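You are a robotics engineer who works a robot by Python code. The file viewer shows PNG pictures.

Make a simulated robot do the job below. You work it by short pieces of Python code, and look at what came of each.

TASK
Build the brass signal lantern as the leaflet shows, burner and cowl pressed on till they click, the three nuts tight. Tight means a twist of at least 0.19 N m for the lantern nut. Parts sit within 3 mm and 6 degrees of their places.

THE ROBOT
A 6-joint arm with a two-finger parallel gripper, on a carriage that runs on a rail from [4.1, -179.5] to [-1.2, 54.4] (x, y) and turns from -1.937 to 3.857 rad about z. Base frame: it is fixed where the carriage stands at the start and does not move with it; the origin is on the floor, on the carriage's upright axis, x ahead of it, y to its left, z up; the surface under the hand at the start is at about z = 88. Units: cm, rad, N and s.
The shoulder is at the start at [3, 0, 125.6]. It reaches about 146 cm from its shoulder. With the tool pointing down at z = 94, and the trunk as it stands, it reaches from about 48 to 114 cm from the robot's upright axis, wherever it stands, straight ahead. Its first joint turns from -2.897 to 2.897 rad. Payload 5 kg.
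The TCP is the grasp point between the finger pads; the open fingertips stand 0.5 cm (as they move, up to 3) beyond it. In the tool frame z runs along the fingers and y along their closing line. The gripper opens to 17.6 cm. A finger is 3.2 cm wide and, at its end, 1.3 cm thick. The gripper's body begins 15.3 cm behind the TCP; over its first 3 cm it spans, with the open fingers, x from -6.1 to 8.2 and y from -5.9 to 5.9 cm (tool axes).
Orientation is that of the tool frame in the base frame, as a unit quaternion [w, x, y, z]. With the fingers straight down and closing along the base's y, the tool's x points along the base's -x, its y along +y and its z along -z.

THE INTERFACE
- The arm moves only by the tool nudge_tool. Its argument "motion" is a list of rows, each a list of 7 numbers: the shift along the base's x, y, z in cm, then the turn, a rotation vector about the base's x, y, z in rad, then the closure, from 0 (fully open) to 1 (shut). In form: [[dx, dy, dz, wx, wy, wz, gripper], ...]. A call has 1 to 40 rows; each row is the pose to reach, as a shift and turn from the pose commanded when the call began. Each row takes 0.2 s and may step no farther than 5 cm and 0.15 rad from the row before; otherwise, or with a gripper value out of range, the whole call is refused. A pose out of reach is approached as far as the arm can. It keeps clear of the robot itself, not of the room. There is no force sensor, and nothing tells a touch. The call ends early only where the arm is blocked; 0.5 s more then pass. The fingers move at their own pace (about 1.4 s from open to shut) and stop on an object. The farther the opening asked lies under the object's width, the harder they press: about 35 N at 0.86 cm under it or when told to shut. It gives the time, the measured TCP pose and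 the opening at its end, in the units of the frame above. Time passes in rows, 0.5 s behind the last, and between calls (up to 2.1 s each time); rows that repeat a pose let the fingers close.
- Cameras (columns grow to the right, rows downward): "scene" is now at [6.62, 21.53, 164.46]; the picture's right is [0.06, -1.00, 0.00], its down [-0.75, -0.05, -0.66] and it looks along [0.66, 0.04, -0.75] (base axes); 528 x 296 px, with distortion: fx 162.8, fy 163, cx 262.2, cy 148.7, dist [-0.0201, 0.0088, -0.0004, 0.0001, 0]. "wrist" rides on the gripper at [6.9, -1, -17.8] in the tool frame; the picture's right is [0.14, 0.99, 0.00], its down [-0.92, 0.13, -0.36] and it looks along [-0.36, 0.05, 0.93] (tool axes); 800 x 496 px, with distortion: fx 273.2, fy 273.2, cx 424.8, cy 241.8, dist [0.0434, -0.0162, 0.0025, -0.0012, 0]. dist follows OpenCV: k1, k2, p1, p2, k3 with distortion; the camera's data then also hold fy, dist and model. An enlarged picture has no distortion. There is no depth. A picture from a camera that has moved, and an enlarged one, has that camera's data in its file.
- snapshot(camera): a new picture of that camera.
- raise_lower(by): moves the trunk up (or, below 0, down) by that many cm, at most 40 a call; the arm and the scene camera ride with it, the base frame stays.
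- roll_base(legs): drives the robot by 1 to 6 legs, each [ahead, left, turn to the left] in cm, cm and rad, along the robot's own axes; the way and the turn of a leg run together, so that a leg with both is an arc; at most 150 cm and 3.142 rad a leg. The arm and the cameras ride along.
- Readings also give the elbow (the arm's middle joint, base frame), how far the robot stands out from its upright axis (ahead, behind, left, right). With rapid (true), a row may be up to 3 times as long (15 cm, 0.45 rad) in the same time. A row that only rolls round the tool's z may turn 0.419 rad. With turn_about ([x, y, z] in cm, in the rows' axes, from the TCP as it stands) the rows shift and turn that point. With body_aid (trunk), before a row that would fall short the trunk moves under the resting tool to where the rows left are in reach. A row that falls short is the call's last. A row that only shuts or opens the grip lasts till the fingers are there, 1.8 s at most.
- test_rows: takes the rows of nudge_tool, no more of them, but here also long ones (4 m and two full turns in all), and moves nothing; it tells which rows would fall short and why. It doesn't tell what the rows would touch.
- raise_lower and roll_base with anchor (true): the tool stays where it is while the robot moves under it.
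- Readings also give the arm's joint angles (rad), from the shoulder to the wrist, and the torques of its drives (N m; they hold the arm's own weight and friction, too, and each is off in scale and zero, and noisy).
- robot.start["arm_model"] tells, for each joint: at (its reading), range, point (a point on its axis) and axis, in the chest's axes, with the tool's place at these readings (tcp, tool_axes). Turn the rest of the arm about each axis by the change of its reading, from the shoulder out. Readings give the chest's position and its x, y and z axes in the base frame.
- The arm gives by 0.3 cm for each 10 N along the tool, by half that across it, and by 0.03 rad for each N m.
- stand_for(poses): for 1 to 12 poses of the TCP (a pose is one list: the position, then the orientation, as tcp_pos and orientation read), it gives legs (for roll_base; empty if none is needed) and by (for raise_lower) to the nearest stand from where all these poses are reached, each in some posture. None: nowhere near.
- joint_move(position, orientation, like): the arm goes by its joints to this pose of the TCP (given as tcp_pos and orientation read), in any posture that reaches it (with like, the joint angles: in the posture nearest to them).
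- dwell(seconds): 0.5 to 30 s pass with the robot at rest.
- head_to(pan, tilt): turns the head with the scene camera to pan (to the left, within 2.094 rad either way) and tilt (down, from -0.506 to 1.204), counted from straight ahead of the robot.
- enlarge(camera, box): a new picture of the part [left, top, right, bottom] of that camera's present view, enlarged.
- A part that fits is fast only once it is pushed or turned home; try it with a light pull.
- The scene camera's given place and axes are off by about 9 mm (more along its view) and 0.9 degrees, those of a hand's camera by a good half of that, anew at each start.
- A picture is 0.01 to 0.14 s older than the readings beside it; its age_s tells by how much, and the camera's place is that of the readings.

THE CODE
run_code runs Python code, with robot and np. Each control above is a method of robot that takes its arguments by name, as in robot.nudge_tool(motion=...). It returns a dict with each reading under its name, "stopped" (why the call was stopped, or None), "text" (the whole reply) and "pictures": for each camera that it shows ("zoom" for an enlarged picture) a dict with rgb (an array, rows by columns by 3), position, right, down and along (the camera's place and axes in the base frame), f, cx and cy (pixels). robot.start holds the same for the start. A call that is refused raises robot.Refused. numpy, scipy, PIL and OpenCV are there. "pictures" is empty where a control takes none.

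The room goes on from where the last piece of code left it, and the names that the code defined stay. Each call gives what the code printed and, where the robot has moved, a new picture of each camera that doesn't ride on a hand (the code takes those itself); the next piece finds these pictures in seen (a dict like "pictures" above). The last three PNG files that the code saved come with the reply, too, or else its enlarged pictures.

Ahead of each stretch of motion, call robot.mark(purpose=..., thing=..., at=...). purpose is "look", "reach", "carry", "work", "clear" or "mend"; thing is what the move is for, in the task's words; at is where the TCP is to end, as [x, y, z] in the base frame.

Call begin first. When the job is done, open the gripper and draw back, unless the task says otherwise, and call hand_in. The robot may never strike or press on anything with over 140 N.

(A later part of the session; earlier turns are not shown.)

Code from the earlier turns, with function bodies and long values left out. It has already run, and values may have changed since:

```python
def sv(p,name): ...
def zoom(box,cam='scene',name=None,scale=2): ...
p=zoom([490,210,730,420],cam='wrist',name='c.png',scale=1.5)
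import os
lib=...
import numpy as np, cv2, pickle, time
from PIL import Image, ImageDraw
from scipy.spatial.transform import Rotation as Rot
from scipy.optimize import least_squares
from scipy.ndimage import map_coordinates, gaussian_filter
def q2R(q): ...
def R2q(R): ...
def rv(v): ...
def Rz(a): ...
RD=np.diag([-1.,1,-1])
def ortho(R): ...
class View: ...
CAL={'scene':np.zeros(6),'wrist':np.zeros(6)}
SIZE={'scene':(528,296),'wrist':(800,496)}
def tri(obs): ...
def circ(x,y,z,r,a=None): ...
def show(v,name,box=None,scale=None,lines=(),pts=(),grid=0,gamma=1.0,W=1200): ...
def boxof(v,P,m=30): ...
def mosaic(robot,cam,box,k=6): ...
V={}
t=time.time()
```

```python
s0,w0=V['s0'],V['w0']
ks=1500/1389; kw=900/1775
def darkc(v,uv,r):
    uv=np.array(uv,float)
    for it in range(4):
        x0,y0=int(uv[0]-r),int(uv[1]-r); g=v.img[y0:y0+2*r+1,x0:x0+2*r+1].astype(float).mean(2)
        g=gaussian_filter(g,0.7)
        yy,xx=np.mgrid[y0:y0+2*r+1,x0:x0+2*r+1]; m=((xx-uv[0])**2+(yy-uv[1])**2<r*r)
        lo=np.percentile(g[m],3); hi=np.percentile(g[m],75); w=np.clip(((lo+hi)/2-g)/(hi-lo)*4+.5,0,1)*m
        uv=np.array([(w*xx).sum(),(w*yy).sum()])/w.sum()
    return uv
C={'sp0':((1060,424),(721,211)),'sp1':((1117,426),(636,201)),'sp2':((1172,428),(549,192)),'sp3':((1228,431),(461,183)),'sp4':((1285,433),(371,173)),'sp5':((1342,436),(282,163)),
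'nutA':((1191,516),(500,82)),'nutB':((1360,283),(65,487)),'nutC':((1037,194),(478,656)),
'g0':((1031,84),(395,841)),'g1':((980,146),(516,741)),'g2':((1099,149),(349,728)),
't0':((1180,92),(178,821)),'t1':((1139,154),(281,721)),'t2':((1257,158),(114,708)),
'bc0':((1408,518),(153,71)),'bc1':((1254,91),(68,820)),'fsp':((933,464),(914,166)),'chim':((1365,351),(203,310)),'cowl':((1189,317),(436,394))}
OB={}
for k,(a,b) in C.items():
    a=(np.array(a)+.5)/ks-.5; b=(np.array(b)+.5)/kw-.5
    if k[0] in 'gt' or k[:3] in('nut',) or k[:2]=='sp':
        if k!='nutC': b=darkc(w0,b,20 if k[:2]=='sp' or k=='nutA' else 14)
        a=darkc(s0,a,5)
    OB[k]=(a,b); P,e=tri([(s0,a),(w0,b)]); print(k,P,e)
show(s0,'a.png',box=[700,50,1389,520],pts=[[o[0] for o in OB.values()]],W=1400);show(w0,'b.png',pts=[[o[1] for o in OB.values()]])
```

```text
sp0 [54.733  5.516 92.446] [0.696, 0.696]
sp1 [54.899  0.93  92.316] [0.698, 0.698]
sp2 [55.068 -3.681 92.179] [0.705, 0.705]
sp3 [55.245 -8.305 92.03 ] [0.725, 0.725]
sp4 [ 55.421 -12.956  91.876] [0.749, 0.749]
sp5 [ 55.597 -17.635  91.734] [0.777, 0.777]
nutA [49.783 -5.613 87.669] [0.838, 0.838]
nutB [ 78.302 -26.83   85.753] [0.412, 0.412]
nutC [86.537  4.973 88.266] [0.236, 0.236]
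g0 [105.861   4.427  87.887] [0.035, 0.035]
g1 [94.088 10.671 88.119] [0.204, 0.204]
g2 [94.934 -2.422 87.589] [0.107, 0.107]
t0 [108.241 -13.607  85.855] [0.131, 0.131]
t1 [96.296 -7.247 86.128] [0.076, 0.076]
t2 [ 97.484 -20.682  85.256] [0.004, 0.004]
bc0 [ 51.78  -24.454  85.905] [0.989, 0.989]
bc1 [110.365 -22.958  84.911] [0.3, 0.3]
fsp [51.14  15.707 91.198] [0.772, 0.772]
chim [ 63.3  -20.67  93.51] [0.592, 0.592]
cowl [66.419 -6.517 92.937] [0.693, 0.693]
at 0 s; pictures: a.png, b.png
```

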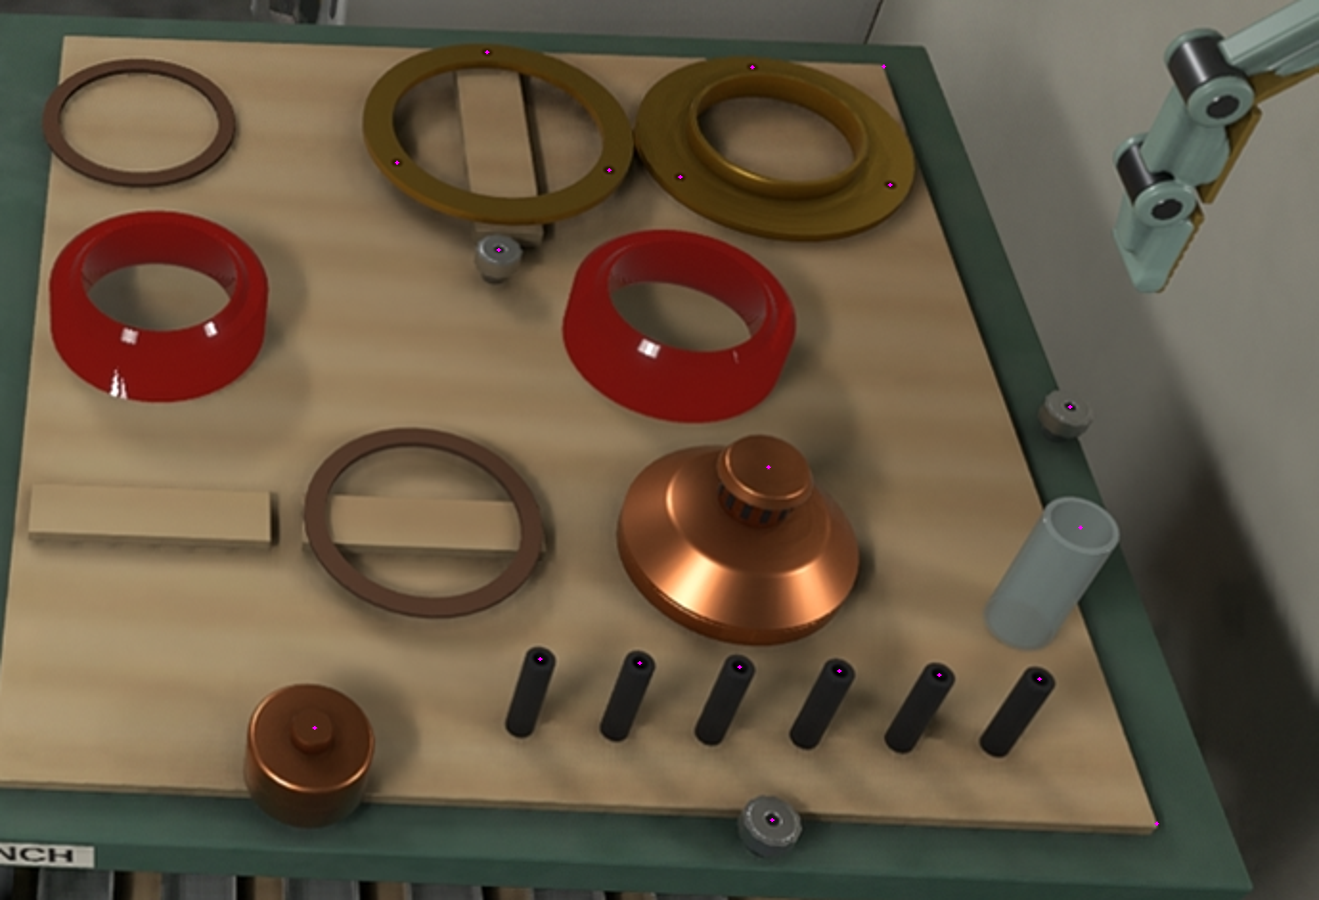

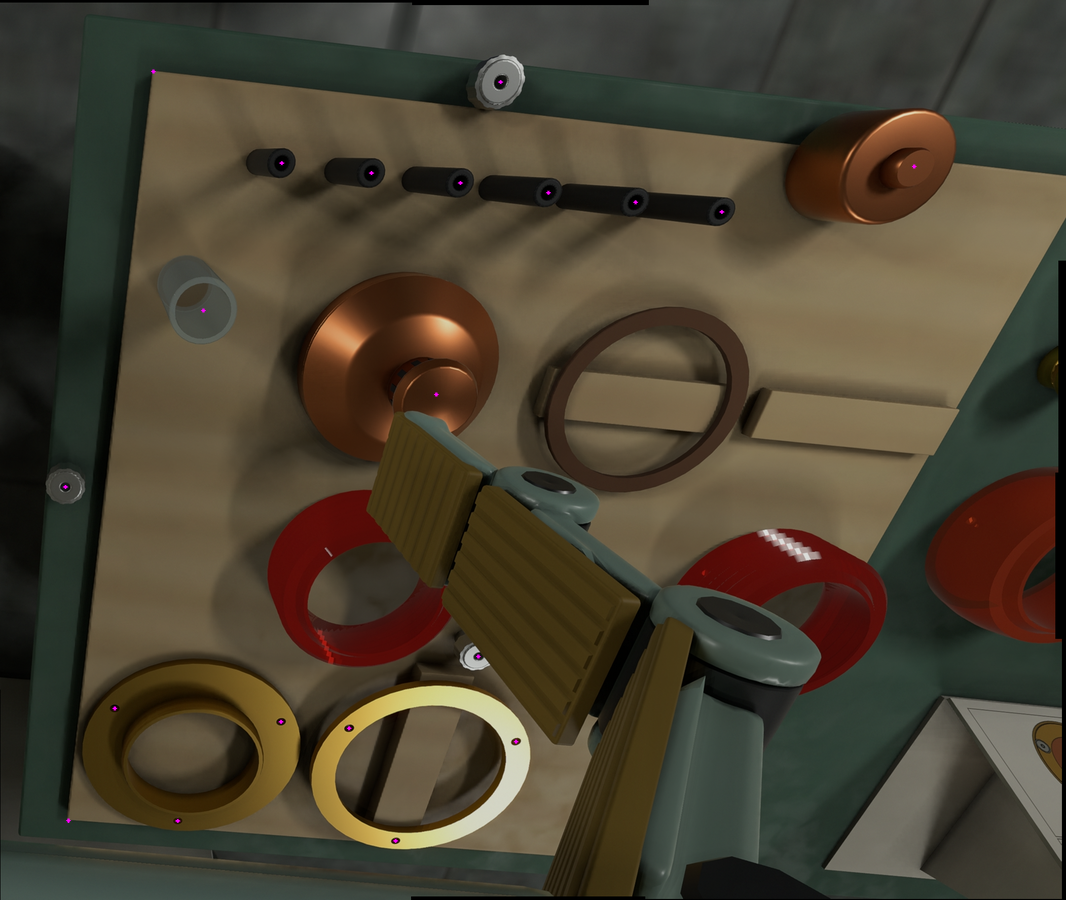

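```python
lib = r'''
class BA:
    def __init__(s): s.p={}; s.terms=[]; s.fixed=set()
    def par(s,k,v): s.p[k]=np.atleast_1d(np.array(v,float)).copy()
    def add(s,name,keys,fn): s.terms=[t for t in s.terms if t[0]!=name]+[(name,list(keys),fn)]
    def drop(s,pref): s.terms=[t for t in s.terms if not t[0].startswith(pref)]
    def prior(s,k,mu,sig): 
        mu=np.array(mu,float); sig=np.array(sig,float); s.add('prior:'+k,[k],lambda x:(x-mu)/sig)
    def view(s,n,sig=(.04,.04,.04,.001,.001,.001)):
        if 'd:'+n not in s.p: s.par('d:'+n,np.zeros(6))
        s.prior('d:'+n,0,sig)
    def pt(s,n,name,keys,fn,uv,sig=0.7):
        v=V[n]; uv=np.array(uv,float)
        s.add(f'{n}|{name}',['c:'+v.cam,'d:'+n]+list(keys),lambda c,d,*a:((v.proj(fn(*a),c,d)-uv)/sig).ravel())
    def ci(s,n,name,keys,fn,uv,sig=0.7,neff=12):
        v=V[n]; uv=np.array(uv,float); w=min(1,np.sqrt(neff/len(uv)))
        s.add(f'{n}|{name}',['c:'+v.cam,'d:'+n]+list(keys),lambda c,d,*a:cres(v,fn(*a),uv,c,d)/sig*w)
    def solve(s,it=12,verbose=True,hub=2.0):
        ks=[k for k in s.p if k not in s.fixed and any(k in t[1] for t in s.terms)]; off={};n=0
        for k in ks: off[k]=n; n+=len(s.p[k])
        for i in range(it):
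            H=np.eye(n)*1e-6; g=np.zeros(n); cost=0
            for name,keys,fn in s.terms:
                if not any(k in off for k in keys): continue
                a=[s.p[k] for k in keys]; r=np.atleast_1d(fn(*a)); idx=[];J=[]
                for j,k in enumerate(keys):
                    if k not in off: continue
                    for m in range(len(a[j])):
                        b=list(a); b[j]=a[j].copy(); b[j][m]+=1e-5; J.append((np.atleast_1d(fn(*b))-r)/1e-5); idx.append(off[k]+m)
                J=np.array(J).T; w=np.ones(len(r)) if name.startswith('prior') else 1/np.maximum(1,np.abs(r)/hub)
                np.add.at(H,np.ix_(idx,idx),J.T@(J*w[:,None])); np.add.at(g,idx,J.T@(w*r)); cost+=(w*r*r).sum()
            dx=-np.linalg.solve(H,g)
            for k in ks: s.p[k]=s.p[k]+dx[off[k]:off[k]+len(s.p[k])]
            if np.abs(dx).max()<2e-4: break
        Cv=np.linalg.inv(H); s.sd={k:np.sqrt(np.diag(Cv)[off[k]:off[k]+len(s.p[k])]) for k in ks}
        for k in s.p:
            if k.startswith('c:'): CAL[k[2:]]=s.p[k].copy()
            if k.startswith('d:'): V[k[2:]].d=s.p[k].copy()
        if verbose: print('cost',round(cost,1),'its',i+1)
    def rep(s,thr=1.0,pref=''):
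        for name,keys,fn in s.terms:
            r=np.atleast_1d(fn(*[s.p[k] for k in keys]))
            if name.startswith(pref) and np.sqrt((r**2).sum())>thr: print('  ',name,len(r),round(float(np.sqrt((r**2).sum())),2), r if len(r)<=6 else '')
    def pr(s,*pref):
        for k in s.p:
            if not pref or k.startswith(pref): print(k,np.array2string(s.p[k],precision=4 if k[:2] in('c:','d:') else 3),'+-',np.array2string(s.sd[k],precision=4 if k[:2] in('c:','d:') else 3) if k in s.sd else '')
def cres(v,c,uv,cal=None,d=None):
    # signed pixel distance of image points from the horizontal circle c=(x,y,z,r)
    f=lambda u:np.linalg.norm(v.atz(u,c[2],cal,d)[:,:2]-np.array(c[:2]),axis=1)-c[3]
    f0=f(uv); gx=f(uv+[.5,0])-f0; gy=f(uv+[0,.5])-f0
    return f0/(2*np.hypot(gx,gy))
def edges(v,P,N,w=5,sm=0.8,minc=3,sign=0):
    # P,N: 3D points and points a little outward; finds the strongest colour step along the image normal
    uv=v.proj(P); t=np.gradient(uv,axis=0); t/=np.linalg.norm(t,axis=1,keepdims=True); n=np.stack([t[:,1],-t[:,0]],1)
    n*=np.sign(((v.proj(N)-uv)*n).sum(1))[:,None]
    ss=np.arange(-w-3,w+3.01,.25); out=[]; H,W=v.img.shape[:2]
    for u,nn,tt in zip(uv,n,t):
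        q=u+ss[:,None,None]*nn+np.array([-1.5,-.5,.5,1.5])[None,:,None]*tt
        if q[...,0].min()<1 or q[...,1].min()<1 or q[...,0].max()>W-2 or q[...,1].max()>H-2: continue
        pr=np.stack([map_coordinates(v.img[...,c],[q[...,1],q[...,0]],order=1,output=float).mean(1) for c in range(3)],1)
        if (pr.sum(1)==0).any(): continue
        g=gaussian_filter(pr,(sm*4,0),order=(1,0))*4
        m=np.linalg.norm(g,axis=1) if sign==0 else np.maximum(0,g.sum(1)*sign/1.73)
        mm=m*(np.abs(ss)<=w); i=int(mm.argmax())
        if m[i]<minc or abs(ss[i])>=w: continue
        den=m[i-1]-2*m[i]+m[i+1]; o=0.5*(m[i-1]-m[i+1])/den if den<0 else 0
        out.append(u+(ss[i]+o*.25)*nn)
    return np.array(out).reshape(-1,2)
def cedges(v,c,arcs=((0,360),),n=72,**kw):
    o=[]
    for a0,a1 in arcs:
        a=np.radians(np.linspace(a0,a1,max(4,int(n*(a1-a0)/360))))
        o.append(edges(v,circ(*c,a),circ(c[0],c[1],c[2],c[3]+.05,a),**kw))
    return np.concatenate(o)
def cfit(v,c,arcs=((0,360),),free=(0,1,3),ws=(8,4,2.5),n=72,tol=1.0,**kw):
    c=np.array(c,float); free=list(free)
    for w in ws:
        e=cedges(v,c,arcs,n,w=w,**kw)
        if len(e)<5: return c,e,9.
        def f(x):
            cc=c.copy(); cc[free]=x; return cres(v,cc,e)
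        c[free]=least_squares(f,c[free],loss='cauchy',f_scale=max(.5,w/6)).x
    r=cres(v,c,e); k=np.abs(r)<tol
    return c,e[k],float(np.sqrt(np.mean(r[k]**2))) if k.any() else 9.
def azim(v,c):
    o,_=v.pose(); return float(np.degrees(np.arctan2(o[1]-c[1],o[0]-c[0])))
def c3(v,uv,z):
    P=v.atz(np.array(uv,float),z)[:,:2]; x=np.linalg.lstsq(np.c_[2*P,np.ones(len(P))],(P**2).sum(1),rcond=None)[0]
    return np.array([x[0],x[1],z,np.sqrt(x[2]+x[0]**2+x[1]**2)])
'''
open('lib1.py','w').write(lib); exec(lib)
B=BA()
B.par('c:scene',np.zeros(6));B.prior('c:scene',0,[.5,.5,.8,.01,.01,.01])
B.par('c:wrist',np.zeros(6));B.prior('c:wrist',0,[.3,.3,.45,.006,.006,.006])
B.view('s0',[.02]*3+[.0005]*3);B.view('w0')
B.par('zsp',[95]);B.par('Rrod',[7.6])
for i in range(6):
    k='sp%d'%i; B.par(k,[55,5-4.5*i])
    for n,uv,sg in(('s0',OB[k][0],.3),('w0',OB[k][1],.7)): B.pt(n,k,[k,'zsp'],lambda a,z:np.r_[a,z],uv,sg)
def hole(g,R,i): return np.array([g[0]+R[0]*np.cos(g[3]+i*2*np.pi/3),g[1]+R[0]*np.sin(g[3]+i*2*np.pi/3),g[2]])
B.par('guard',[98,4,90,0]);B.par('top',[100,-14,88,0])
for nm,c in(('guard','g'),('top','t')):
    for i in range(3):
        for n,uv,sg in(('s0',OB[c+str(i)][0],.3),('w0',OB[c+str(i)][1],.7)): B.pt(n,c+str(i),[nm,'Rrod'],lambda g,R,i=i:hole(g,R,i),uv,sg)
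B.par('znut',[90]);B.par('zboard',[88.6])
for k in('nutA','nutB'):
    B.par(k,[50,-5]if k=='nutA' else [78,-26])
    for n,uv,sg in(('s0',OB[k][0],.4),('w0',OB[k][1],1)): B.pt(n,k,[k,'znut'],lambda a,z:np.r_[a,z],uv,sg)
for k in('bc0','bc1'):
    B.par(k,[50,-24]if k=='bc0' else [108,-23])
    for n,uv,sg in(('s0',OB[k][0],1.5),('w0',OB[k][1],2.5)): B.pt(n,k,[k,'zboard'],lambda a,z:np.r_[a,z],uv,sg)
B.solve();B.pr();B.rep()
```

```text
cost 10.9 its 4
c:scene [ 0.4782  0.4287 -0.8446  0.003   0.0088 -0.0123] +- [0.4444 0.3433 0.6046 0.0021 0.0035 0.0037]
c:wrist [ 0.1568  0.1973  0.1435 -0.0023 -0.0013  0.0086] +- [0.2899 0.2735 0.4014 0.0022 0.0027 0.0043]
d:s0 [ 0.0008  0.0007 -0.0005  0.      0.     -0.    ] +- [0.02   0.02   0.02   0.0005 0.0005 0.0005]
d:w0 [ 0.0028  0.0035  0.0011 -0.0001 -0.      0.0002] +- [0.04   0.0399 0.04   0.001  0.001  0.001 ]
zsp [93.373] +- [0.555]
Rrod [7.465] +- [0.072]
sp0 [54.834  4.44 ] +- [0.331 0.331]
sp1 [54.958 -0.106] +- [0.326 0.309]
sp2 [55.08  -4.656] +- [0.322 0.292]
sp3 [55.206 -9.201] +- [0.319 0.28 ]
sp4 [ 55.327 -13.747] +- [0.317 0.275]
sp5 [ 55.448 -18.295] +- [0.317 0.277]
guard [97.309  3.046 89.392  0.027] +- [0.586 0.418 0.599 0.005]
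top [ 98.773 -14.601  88.191   0.026] +- [0.604 0.374 0.613 0.005]
znut [88.904] +- [0.591]
zboard [87.703] +- [0.626]
nutA [49.87 -6.51] +- [0.315 0.285]
nutB [ 76.689 -26.972] +- [0.434 0.33 ]
bc0 [ 51.653 -24.925] +- [0.319 0.297]
bc1 [107.86  -23.359] +- [0.73  0.416]
   prior:c:scene 6 2.27 [ 0.956  0.857 -1.056  0.3    0.882 -1.233]
   prior:c:wrist 6 1.75 [ 0.523  0.658  0.319 -0.381 -0.222  1.435]
at 0 s; pictures: none, as the robot has not moved
```

```python
show(s0,'a.png',box=[220,150,480,410],grid=20,scale=3.4)
show(s0,'b.png',box=[540,150,920,500],grid=20,scale=2.6)
show(w0,'c.png',box=[1500,180,1920,470],grid=40,scale=2.6)
```

```text
at 0 s; pictures: a.png, b.png, c.png
```

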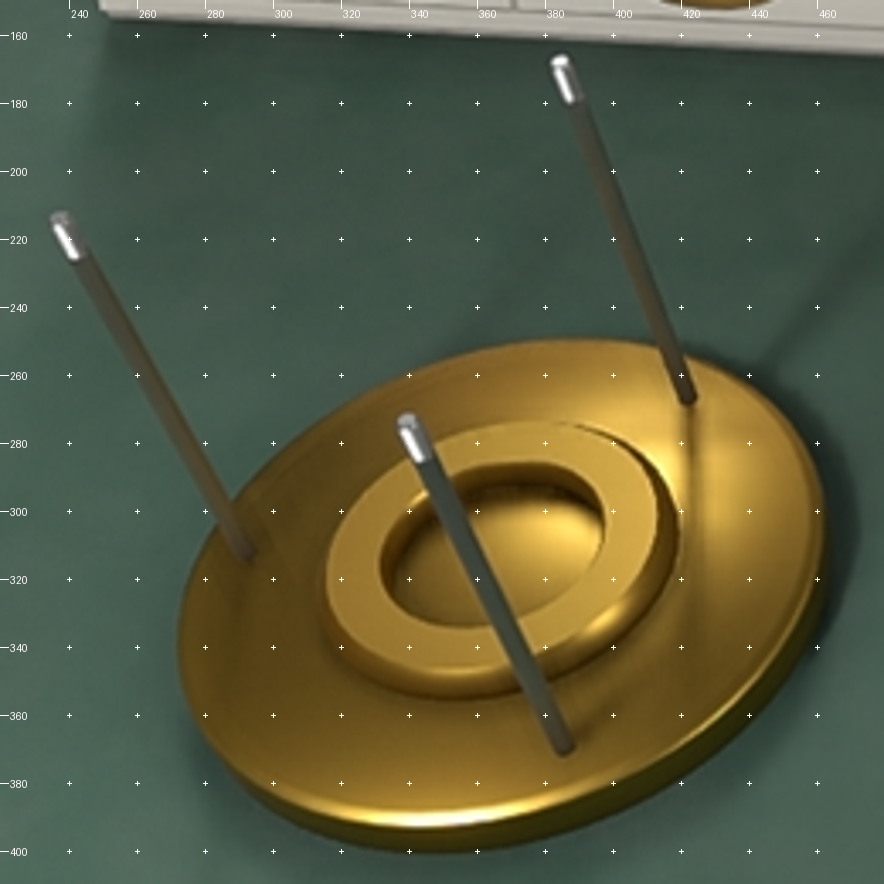

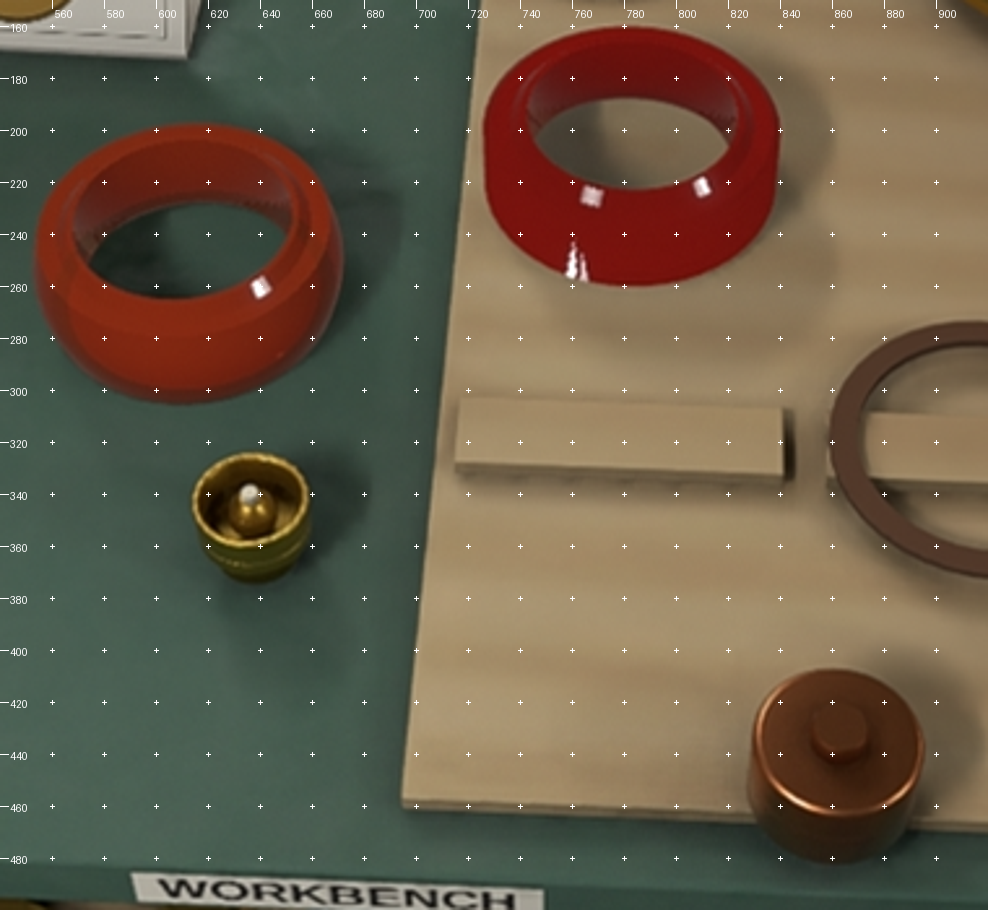

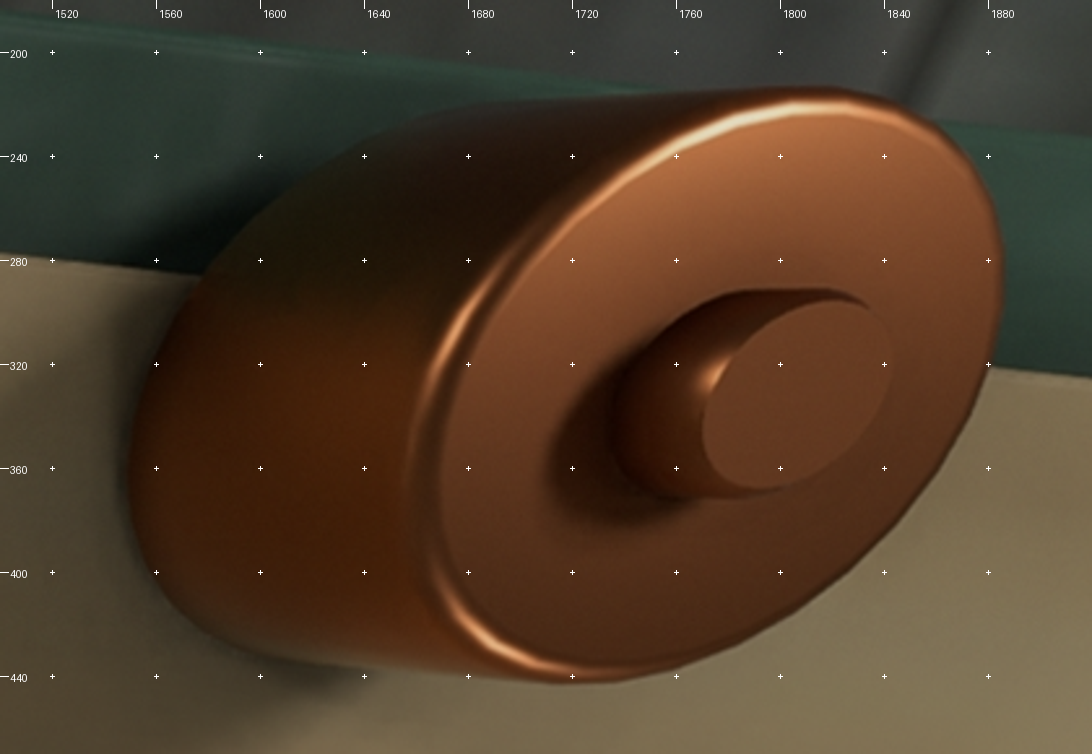

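```python
def D(box,scale,pts): return (np.array(pts,float)+.5)/scale-.5+np.array(box[:2])
bb=[220,150]
tips=D(bb,3.4,[(560,61),(61,217),(407,420)]); feet=D(bb,3.4,[(688,399),(245,554),(565,749)])
B.par('base',[62,58,103,0]);B.par('zfoot',[89])
P=s0.atz(tips,103);print(P); c=P.mean(0); a0=np.arctan2(*(P[0]-c)[[1,0]]);B.par('base',[c[0],c[1],103,a0])
for i in range(3):
    B.pt('s0','tip%d'%i,['base','Rrod'],lambda g,R,i=i:hole(g,R,i),tips[i],.6)
    B.pt('s0','foot%d'%i,['base','Rrod','zfoot'],lambda g,R,z,i=i:np.r_[hole(g,R,i)[:2],z],feet[i],.6)
B.solve();B.pr('base','zfoot','Rrod','c:');B.rep()
g=B.p['base'];zf=B.p['zfoot'][0]
for nm,pts,z in [('collar in',[(380,565),(470,627),(605,525),(530,463),(420,500)],zf+.9),('collar out',[(328,580),(450,668),(657,520),(545,422),(400,465)],zf+.9),('collar foot',[(450,697),(680,530),(600,652),(350,660)],zf),('rim',[(180,620),(580,340),(823,520),(350,397)],zf-.1),('bottom',[(430,853),(600,815),(750,700),(300,820)],zf-1.5)]:
    print(nm,c3(s0,D(bb,3.4,pts),z))
# fount
P,e=tri([(s0,D([540,150],2.6,[(841,727)])[0]),(w0,D([1500,180],2.6,[(797,394)])[0])]);print('spigot top',P,e)
for nm,pts,zs in [('sp',[(703,420),(765,487),(893,365),(835,300),(750,335)],[P[2]]),('top',[(440,510),(600,668),(1000,280),(820,112),(600,208)],[P[2]-1,P[2]-1.2]),('bot',[(128,480),(200,277),(300,175),(200,625)],[87.7,87.9])]:
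    for z in zs: print(nm,c3(w0,D([1500,180],2.6,pts),z))
for nm,pts,z in [('burner top',[(193,500),(250,453),(309,497),(250,546)],91),('orange in',[(75,230),(180,298),(293,208),(190,140)],91.5),('red in',[(528,120),(635,190),(738,115),(635,42)],92)]:
    print(nm,c3(s0,D([540,150],2.6,pts),z))
print('board corner',s0.atz(D([540,150],2.6,[(402,800)]),87.7))
print('bench corners',s0.atz(np.array([(1461,552),(1277,81),(2,495)])/ks,87.1))
print('leaflet',s0.atz(np.array([(270,166),(660,184),(687,74)])/ks,87.2))
```

```text
[[ 69.054  59.569 103.   ]
 [ 62.308  70.377 103.   ]
 [ 56.263  59.141 103.   ]]
cost 15.1 its 3
c:scene [ 0.4532  0.5032 -0.7414  0.0039  0.01   -0.013 ] +- [0.444  0.3383 0.5983 0.0019 0.0034 0.0036]
c:wrist [ 0.147   0.2169  0.0918 -0.0023 -0.0019  0.0083] +- [0.2898 0.273  0.3993 0.0022 0.0026 0.0043]
Rrod [7.456] +- [0.072]
base [ 63.154  63.381 102.278  -0.49 ] +- [0.537 0.806 0.561 0.006]
zfoot [88.313] +- [0.669]
   prior:c:scene 6 2.35 [ 0.906  1.006 -0.927  0.388  1.001 -1.296]
   prior:c:wrist 6 1.72 [ 0.49   0.723  0.204 -0.382 -0.319  1.386]
   s0|tip1 2 1.32 [-1.278  0.338]
   s0|foot1 2 1.22 [ 1.104 -0.529]
collar in [63.11  63.344 89.213  3.071]
collar out [63.194 63.354 89.213  4.558]
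collar foot [63.307 63.411 88.313  5.003]
rim [63.065 63.299 88.213  9.004]
bottom [62.238 63.262 86.813  8.127]
spigot top [51.407 14.643 91.918] [0.026, 0.026]
sp [51.424 14.67  91.918  0.89 ]
top [51.448 14.95  90.918  2.689]
top [51.424 15.161 90.718  2.702]
bot [51.381 14.769 87.7    2.907]
bot [51.403 14.575 87.9    2.893]
burner top [59.951 35.852 91.     2.092]
orange in [73.11  40.501 91.5    4.272]
red in [79.8   23.156 92.     4.298]
board corner [[49.976 29.357 87.7  ]]
bench corners [[ 49.26  -28.695  87.1  ]
 [110.75  -27.02   87.1  ]
 [ 45.681  90.778  87.1  ]]
leaflet [[ 86.25   85.439  87.2  ]
 [ 86.874  43.28   87.2  ]
 [105.937  43.344  87.2  ]]
at 0 s; pictures: none, as the robot has not moved
```

```python
V['w0L']=mosaic(robot,'wrist',[190,195,320,278]); V['w0R']=mosaic(robot,'wrist',[500,222,630,305])
V['s0G']=mosaic(robot,'scene',[340,95,428,144])
show(V['w0L'],'a.png',grid=50,scale=1.5,gamma=.7);show(V['w0R'],'b.png',grid=50,scale=1.5,gamma=.7);show(V['s0G'],'c.png',grid=50,scale=2.5)
```

```text
at 0 s; pictures: a.png, b.png, c.png
```

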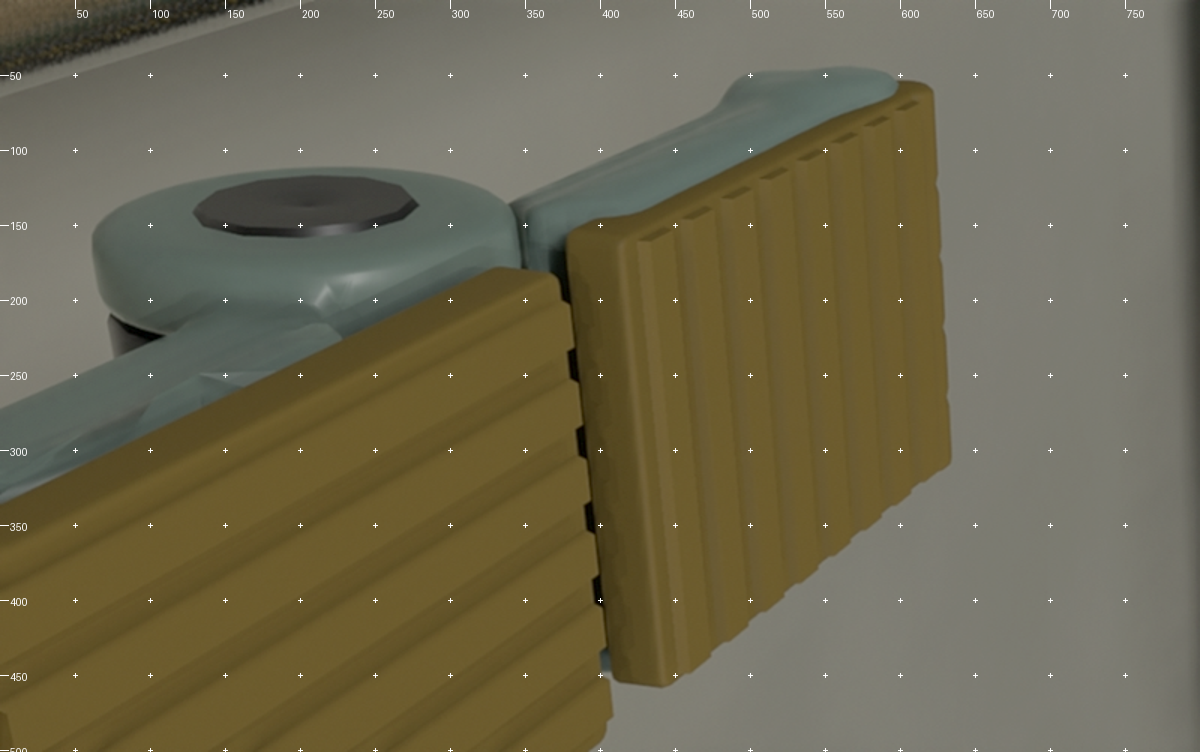

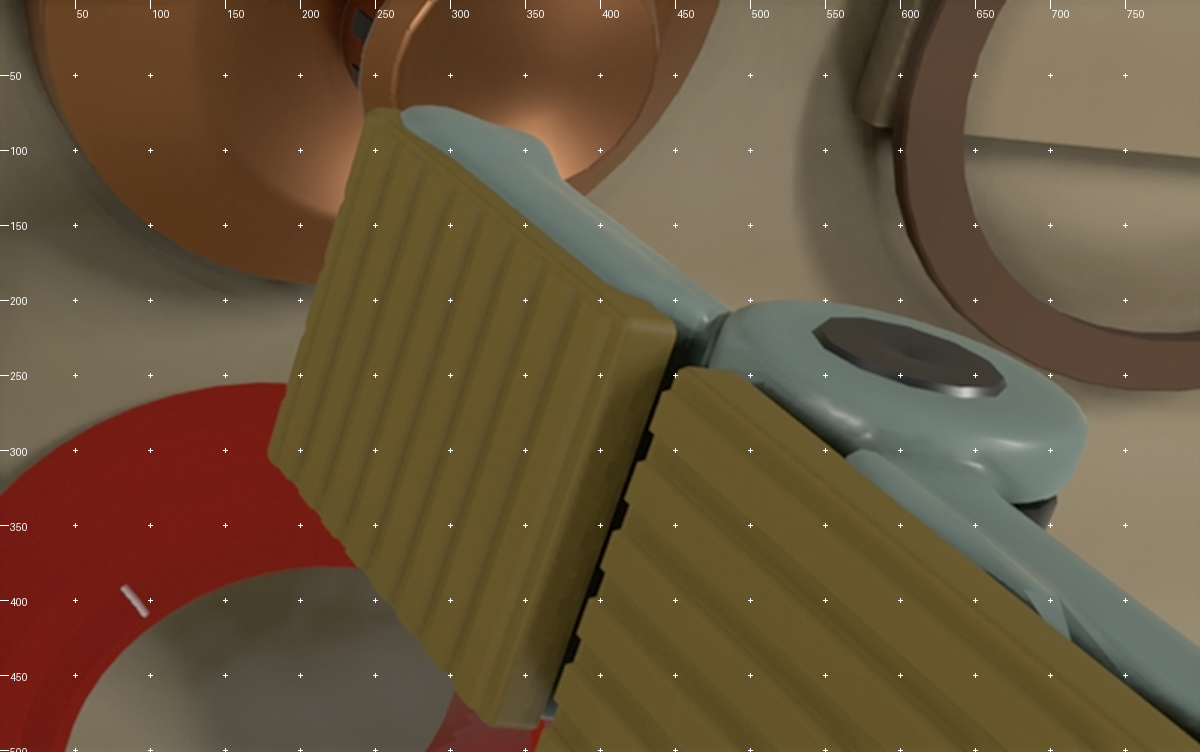

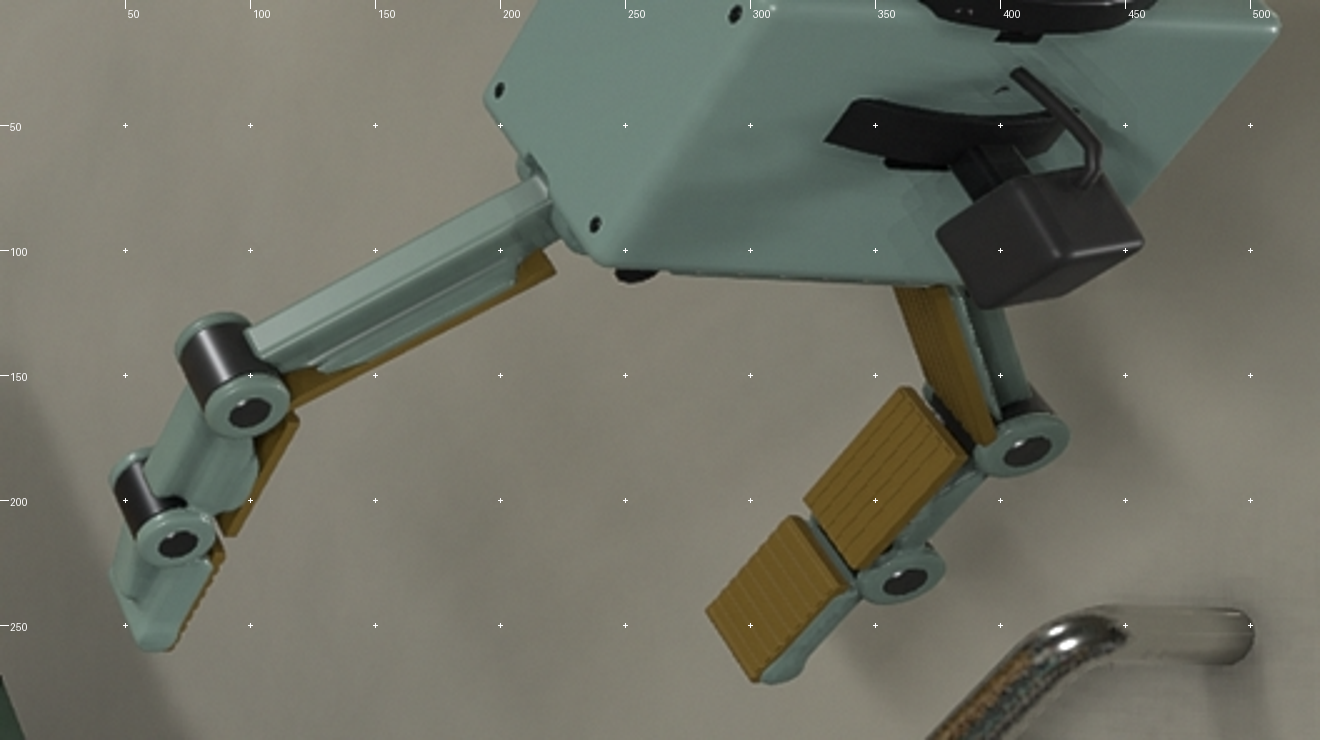

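```python
st=robot.start
Rt=q2R(st['orientation']); pt_=np.array(st['tcp_pos'])
RTC=Rt.T@w0.R; PTC=Rt.T@(w0.pos-pt_); print(RTC,PTC)
def tray(v,uv,cal=None):
    c=CAL['wrist'] if cal is None else cal
    uv=np.asarray(uv,float); d=np.stack([(uv[...,0]-v.cx)/v.f,(uv[...,1]-v.cy)/v.f,np.ones(uv.shape[:-1])],-1)@(RTC@rv(c[3:])).T
    return PTC+RTC@c[:3],d
def taty(v,uv,y,cal=None):
    o,d=tray(v,uv,cal); return o+d*((y-o[1])/d[...,1])[...,None]
L=D([0,0],1.5,[(934,88),(952,462),(622,240),(668,686)]); Rr=D([0,0],1.5,[(366,112),(266,455),(626,318),(490,725)])
for cal in (np.zeros(6),None):
    print(taty(V['w0L'],L,-8.8,cal));print(taty(V['w0R'],Rr,8.8,cal))
G=D([0,0],2.5,[(753,682),(705,611),(843,585),(790,516)])
for i in range(4): 
    P,e=tri([(V['w0L'],L[i]),(V['s0G'],G[i])]); print(Rt.T@(P-pt_),e)
show(View('wrist',robot.enlarge(camera='wrist',box=[0,40,400,290])['pictures']['zoom']),'a.png',grid=50,scale=1.5)
vv=View('scene',robot.enlarge(camera='scene',box=[330,90,460,220])['pictures']['zoom']);show(vv,'b.png',grid=50,scale=2)
```

```text
[[ 0.136 -0.923 -0.359]
 [ 0.991  0.127  0.047]
 [ 0.002 -0.362  0.932]] [  6.892  -0.91  -17.882]
[[ 1.553 -8.8   -0.355]
 [-1.401 -8.8   -0.28 ]
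 [ 1.629 -8.8   -4.327]
 [-1.275 -8.8   -4.239]]
[[ 0.927  8.8    2.388]
 [-2.385  8.8    2.309]
 [ 1.06   8.8   -2.21 ]
 [-2.196  8.8   -2.31 ]]
[[ 1.262 -8.8    0.006]
 [-1.725 -8.8    0.02 ]
 [ 1.352 -8.8   -4.055]
 [-1.583 -8.8   -4.014]]
[[ 0.688  8.8    2.038]
 [-2.597  8.8    2.012]
 [ 0.825  8.8   -2.475]
 [-2.405  8.8   -2.537]]
[ 0.901 -9.437  1.31 ] [0.058, 0.058]
[-2.317 -9.42   1.337] [0.037, 0.037]
[ 0.934 -9.534 -2.89 ] [0.06, 0.06]
[-2.283 -9.549 -2.786] [0.047, 0.047]
at 0 s; pictures: a.png, b.png
```

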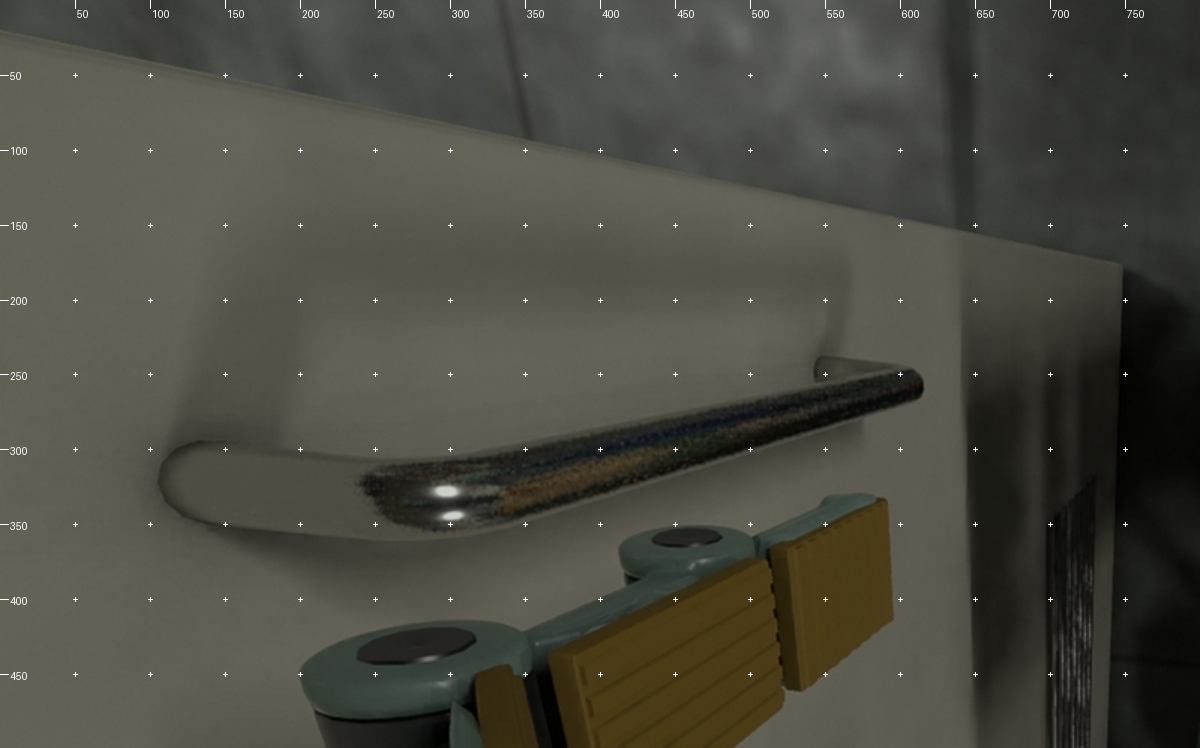

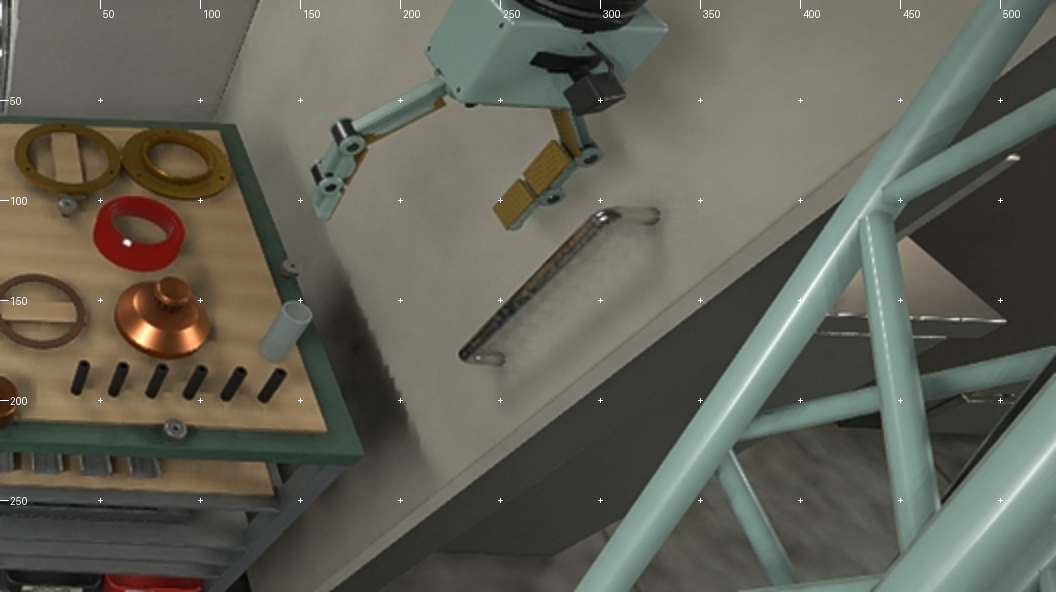

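```python
lib = r'''
class S: pass
def yawof(R): return float(np.arctan2(-R[0,1],R[1,1]))
def g_of(op): return float(np.clip(1-op/17.61,0,1))
def plan(wps,p0,y0,g0,acc=35.,vmax=22.,wmax=0.70,blend=3.0):
    """wps: dicts p (xyz), yaw, g, v (speed limit on the leg that ends there), b (corner radius). Gives absolute rows [x,y,z,yaw,g]."""
    Q=[np.r_[p0,y0,g0]]; vs=[]; bs=[]
    for w in wps:
        q=Q[-1].copy()
        if 'p' in w: q[:3]=w['p']
        if 'yaw' in w: q[3]=w['yaw']
        if 'g' in w: q[4]=w['g']
        Q.append(q); vs.append(w.get('v',vmax)); bs.append(w.get('b',blend))
    sc=np.array([1,1,1,vmax/wmax,0.]); ln=lambda d:max(np.linalg.norm(d[:3]),abs(d[3])*sc[3],abs(d[4])*25)
    Ls=[max(ln(Q[i+1]-Q[i]),1e-6) for i in range(len(vs))]
    pts=[];vl=[]; prev=Q[0]
    for i in range(len(vs)):
        last=i==len(vs)-1
        b=0 if last else min(bs[i],Ls[i]*.5,Ls[i+1]*.5)
        e=Q[i+1]+(Q[i]-Q[i+1])*b/Ls[i]
        n=max(2,int(ln(e-prev)/.05))
        for t in np.linspace(0,1,n,endpoint=False): pts.append(prev+(e-prev)*t); vl.append(vs[i])
        if b>0:
            s2=Q[i+1]+(Q[i+2]-Q[i+1])*b/Ls[i+1]
            d0=(Q[i+1]-Q[i])/Ls[i]; d1=(Q[i+2]-Q[i+1])/Ls[i+1]; turn=np.linalg.norm((d1-d0)[:3])
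            vc=np.sqrt(acc*2*b/max(turn,1e-3))
            for t in np.linspace(0,1,max(4,int(b/.025)),endpoint=False):
                pts.append((1-t)**2*e+2*t*(1-t)*Q[i+1]+t*t*s2); vl.append(min(vc,vs[i]*(1-t)+vs[i+1]*t))
            prev=s2
        else: prev=e
    pts.append(Q[-1]); vl.append(0); pts=np.array(pts); v=np.array(vl,float); v[0]=0
    ds=np.array([max(ln(d),1e-9) for d in np.diff(pts,axis=0)])
    for i in range(1,len(v)): v[i]=min(v[i],np.sqrt(v[i-1]**2+2*acc*ds[i-1]))
    for i in range(len(v)-2,-1,-1): v[i]=min(v[i],np.sqrt(v[i+1]**2+2*acc*ds[i]))
    T=np.r_[0,np.cumsum(2*ds/np.maximum(v[1:]+v[:-1],1e-3))]; n=max(1,int(np.ceil(T[-1]/.2)))
    tt=np.linspace(0,T[-1],n+1)[1:]
    return np.stack([np.interp(tt,T,pts[:,k]) for k in range(5)],1)
def rel(A):
    return [[*map(float,a[:3]-S.p),0.,0.,float(a[3]-S.yaw),float(np.clip(a[4],0,1))] for a in A]
def toolpose(p):
    R=ortho(np.array([p['right'],p['down'],p['along']],float).T)@RTC.T
    return np.array(p['position'],float)-R@PTC,R
def note(r,quiet=False):
    S.r=r; w=r['pictures'].get('wrist') or robot.snapshot(camera='wrist')['pictures']['wrist']
    S.w=w; S.m,S.R=toolpose(w); S.op=r['opening']; tl=Rot.from_matrix(S.R@(Rz(S.yaw)@RD).T).as_rotvec(); S.tl=tl
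    LOG.append(dict(r={k:v for k,v in r.items() if k!='pictures'},cam={k:v for k,v in w.items() if k!='rgb'},p=S.p.copy(),yaw=S.yaw,g=S.g))
    if not quiet: print(f"t={r['clock']} cmd={S.p} yaw={np.degrees(S.yaw):.1f} meas={S.m} err={S.m-S.p} rot_err(mrad)={np.round(tl*1e3,1)} tcp={r['tcp_pos']} open={r['opening']} stopped={r['stopped']}\n   q={r['joint angles']} tq={r['joint torques']} chest={r['chest position'][2]}")
def run(A,quiet=False,**kw):
    A=np.atleast_2d(A)
    for i in range(0,len(A),40):
        a=A[i:i+40]; r=robot.nudge_tool(motion=rel(a),**kw)
        S.p=a[-1,:3].copy(); S.yaw=float(a[-1,3]); S.g=float(a[-1,4]); note(r,quiet)
        if r['stopped']: print('STOPPED',r['text']); raise RuntimeError('stopped')
    return r
def path(*wps,**kw): return plan(wps,S.p,S.yaw,S.g,**kw)
def go(*wps,quiet=False,**kw): return run(path(*wps,**kw),quiet)
def grip(g,quiet=False): return run([np.r_[S.p,S.yaw,g]],quiet)
def test(*wps,**kw):
    A=path(*wps,**kw); print(len(A),'rows:',robot.test_rows(motion=rel(A[:40] if len(A)<=40 else A[np.linspace(0,len(A)-1,40).astype(int)]))['text'])
def mark(purpose,thing,at): robot.mark(purpose=purpose,thing=thing,at=[round(float(a),2) for a in at])
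rad=np.radians
'''
open('lib2.py','w').write(lib); exec(lib)
LOG=[]
RTC=ortho(RD.T@w0.R); PTC=np.array([6.89,-0.98,-17.79])
S.p=np.array([62.94,-26.41,113.21]);S.yaw=0.;S.g=0.
def padpt(sx,sy,top,op,w,zt,L): return np.array([sx*w/2,sy*op/2,zt-(L if top else 0)])
def tproj(v,P,c):
    X=(np.asarray(P)-PTC-RTC@c[:3])@(RTC@rv(c[3:])); return np.stack([v.cx+v.f*X[...,0]/X[...,2],v.cy+v.f*X[...,1]/X[...,2]],-1)
B.par('pad',[3.1,4.1]);B.prior('pad',[3.15,4.1],[.1,1]);B.par('f17',[17.61,.5]);B.prior('f17',[17.61,.5],[.08,.15])
idx=[(1,0),(-1,0),(1,1),(-1,1)]
for v,uvs,sy in((V['w0L'],L,-1),(V['w0R'],Rr,1)):
    B.add('pad17'+str(sy),['c:wrist','pad','f17'],lambda c,p,f,v=v,uvs=uvs,sy=sy:((tproj(v,np.array([padpt(sx,sy,t,f[0],p[0],f[1],p[1]) for sx,t in idx]),c)-uvs)/2.).ravel())
p0=S.p.copy()
B.add('pad17scene',['c:scene','pad','f17'],lambda c,p,f:((V['s0G'].proj(np.array([p0+RD@padpt(sx,-1,t,f[0],p[0],f[1],p[1]) for sx,t in idx]),c)-G)/1.).ravel())
B.solve();B.pr();B.rep()
print(path(dict(p=[51.4,14.7,104],yaw=rad(-28),g=g_of(9))))
test(dict(p=[51.4,14.7,104],yaw=rad(-28),g=g_of(9)),dict(p=[51.4,14.7,91]),dict(p=[51.4,14.7,110]),dict(p=[63,63,112],yaw=rad(32)),dict(p=[63,63,91]))
```

```text
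cost 73.2 its 6
c:scene [ 0.3588 -0.049  -0.3297  0.001   0.0144 -0.0107] +- [0.3394 0.1774 0.4505 0.0018 0.002  0.0014]
c:wrist [ 0.7011  0.073  -0.5445  0.0029 -0.0025  0.0125] +- [0.0436 0.0606 0.1492 0.0019 0.0019 0.0009]
d:s0 [ 0.0034  0.0044 -0.0021 -0.0002  0.0002  0.0002] +- [0.0197 0.0197 0.0198 0.0005 0.0004 0.0005]
d:w0 [ 0.0121  0.0204  0.0021 -0.0013 -0.0001 -0.0001] +- [0.0377 0.0371 0.0382 0.001  0.001  0.001 ]
zsp [94.563] +- [0.266]
Rrod [7.321] +- [0.052]
sp0 [54.407  4.428] +- [0.082 0.204]
sp1 [54.512 -0.044] +- [0.078 0.175]
sp2 [54.617 -4.52 ] +- [0.074 0.146]
sp3 [54.725 -8.992] +- [0.071 0.119]
sp4 [ 54.828 -13.466] +- [0.068 0.093]
sp5 [ 54.93  -17.942] +- [0.067 0.07 ]
guard [96.086  2.825 90.584  0.022] +- [0.294 0.221 0.304 0.002]
top [ 97.427 -14.514  89.442   0.022] +- [0.31  0.119 0.315 0.002]
znut [90.196] +- [0.293]
zboard [89.019] +- [0.341]
nutA [49.47  -6.329] +- [0.088 0.137]
nutB [ 75.73  -26.568] +- [0.161 0.066]
bc0 [ 51.151 -24.458] +- [0.093 0.081]
bc1 [106.21  -23.142] +- [0.433 0.133]
base [ 62.865  62.387 103.154  -0.495] +- [0.258 0.62  0.341 0.004]
zfoot [89.377] +- [0.428]
pad [3.108 4.199] +- [0.02  0.031]
f17 [17.606  0.575] +- [0.073 0.139]
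   prior:c:scene 6 1.98 [ 0.718 -0.098 -0.412  0.099  1.44  -1.07 ]
   prior:c:wrist 6 3.43 [ 2.337  0.243 -1.21   0.479 -0.417  2.091]
   prior:d:w0 6 1.44 [ 0.303  0.51   0.053 -1.305 -0.107 -0.085]
   w0|g0 2 1.01 [0.603 0.813]
   w0|g1 2 1.08 [-1.    -0.402]
   w0|t0 2 1.18 [0.074 1.175]
   s0|tip1 2 1.27 [-1.264  0.155]
   s0|foot1 2 1.41 [ 1.237 -0.684]
   pad17-1 8 4.31 
   pad171 8 4.52 
   pad17scene 8 2.07 
[[ 62.779 -25.836 113.081  -0.007   0.007]
 [ 62.295 -24.113 112.695  -0.027   0.027]
 [ 61.489 -21.242 112.052  -0.061   0.061]
 [ 60.426 -17.453 111.203  -0.106   0.107]
 [ 59.34  -13.587 110.337  -0.152   0.153]
 [ 58.255  -9.721 109.471  -0.198   0.198]
 [ 57.17   -5.855 108.605  -0.244   0.244]
 [ 56.085  -1.989 107.739  -0.29    0.29 ]
 [ 55.      1.877 106.873  -0.336   0.336]
 [ 53.914   5.743 106.007  -0.382   0.382]
 [ 52.851   9.532 105.158  -0.427   0.427]
 [ 52.045  12.403 104.515  -0.461   0.462]
 [ 51.561  14.126 104.129  -0.482   0.482]
 [ 51.4    14.7   104.     -0.489   0.489]]
42 rows: every row is in reach
at 0 s; pictures: scene
```

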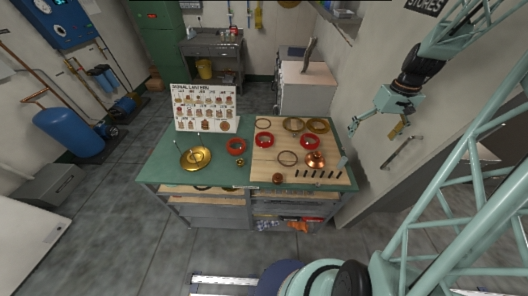

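```python
P,e=tri([(s0,D([540,150],2.6,[(841,727)])[0]),(w0,D([1500,180],2.6,[(797,394)])[0])]);print(P,e)
mark('reach','fount',[P[0],P[1],92.5])
go(dict(p=[P[0],P[1],103],yaw=rad(-28),g=g_of(9)))
sv(S.w,'w.png')
```

```text
[51.062 14.526 93.105] [0.031, 0.031]
t=3.3 cmd=[ 51.062  14.526 103.   ] yaw=-28.0 meas=[ 51.273  14.328 103.022] err=[ 0.211 -0.198  0.022] rot_err(mrad)=[-7.3 -5.2  2.6] tcp=[51.19, 14.48, 102.99] open=9.07 stopped=None
   q=[-0.298, 0.489, 0.0, 2.41, -0.035, 0.239, 0.819] tq=[0.08, -40.77, 1.94, -7.41, -0.34, -0.07, 0.44] chest=125.61
at 3 s; pictures: scene, w.png
```

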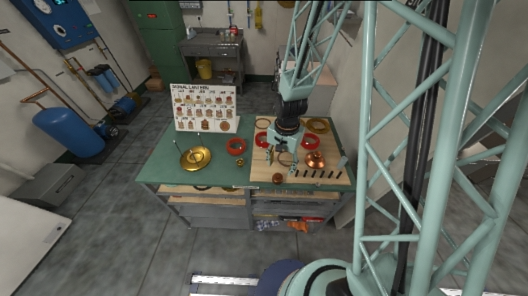

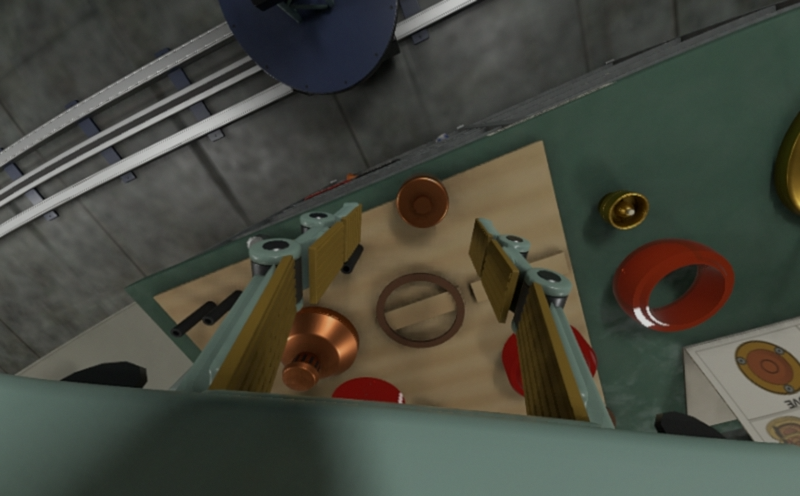

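```python
print(S.r['text']); print({k:v for k,v in S.w.items() if k!='rgb'})
print(Rot.from_matrix(q2R(S.r['orientation'])@(Rz(S.yaw)@RD).T).as_rotvec()*1e3)
for i in range(2):
    r=robot.snapshot(camera='wrist'); print({k:v for k,v in r['pictures']['wrist'].items() if k in('position','right','along')})
V['w1']=mosaic(robot,'wrist',[120,130,780,410],k=4); w1=V['w1']
print(w1.img.shape,w1.f)
pts=[np.r_[B.p['sp%d'%i],B.p['zsp']] for i in range(6)]+[np.r_[B.p['bc0'],B.p['zboard']],P]
show(w1,'a.png',grid=200,pts=[pts],W=1600)
```

```text
clock: 3.3
tcp_pos: [51.19, 14.48, 102.99]
orientation: [0.003, 0.241, 0.97, -0.003]
opening: 9.07
joint angles: [-0.298, 0.489, 0.0, 2.41, -0.035, 0.239, 0.819]
joint torques: [0.08, -40.77, 1.94, -7.41, -0.34, -0.07, 0.44]
elbow: [36.0, 9.93, 180.75]
joints allow a turn about the tool's z of: [2.269, -3.84]
trunk travel left (down, up): [-22.3, 12.7]
robot x, y, heading: [-0.08, -0.37, 0.0]
stands out: [57.4, 24.7, 77.7, 202.8]
chest position: [-0.01, -0.04, 125.61]
chest axes: [[1.0, -0.0001, 0.0], [0.0001, 1.0, 0.0001], [0.0, -0.0001, 1.0]]
head pan, tilt: [0.061, 0.853]
{'position': array([ 44.63,  16.81, 120.76]), 'right': array([ 0.341,  0.94 , -0.005]), 'down': array([ 0.874, -0.315,  0.369]), 'along': array([ 0.345, -0.131, -0.929]), 'f': 273.2, 'cx': 424.8, 'cy': 241.8, 'fy': 273.2, 'dist': array([ 0.043, -0.016,  0.003, -0.001,  0.   ]), 'model': 'radial', 'age_s': 0.018}
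[-7.277 -4.372  1.647]
{'position': array([ 44.63,  16.81, 120.76]), 'right': array([ 0.341,  0.94 , -0.005]), 'along': array([ 0.345, -0.131, -0.929])}
{'position': array([ 44.63,  16.81, 120.76]), 'right': array([ 0.341,  0.94 , -0.005]), 'along': array([ 0.345, -0.131, -0.929])}
(1131, 2642, 3) 1115.4
at 3 s; pictures: a.png
```

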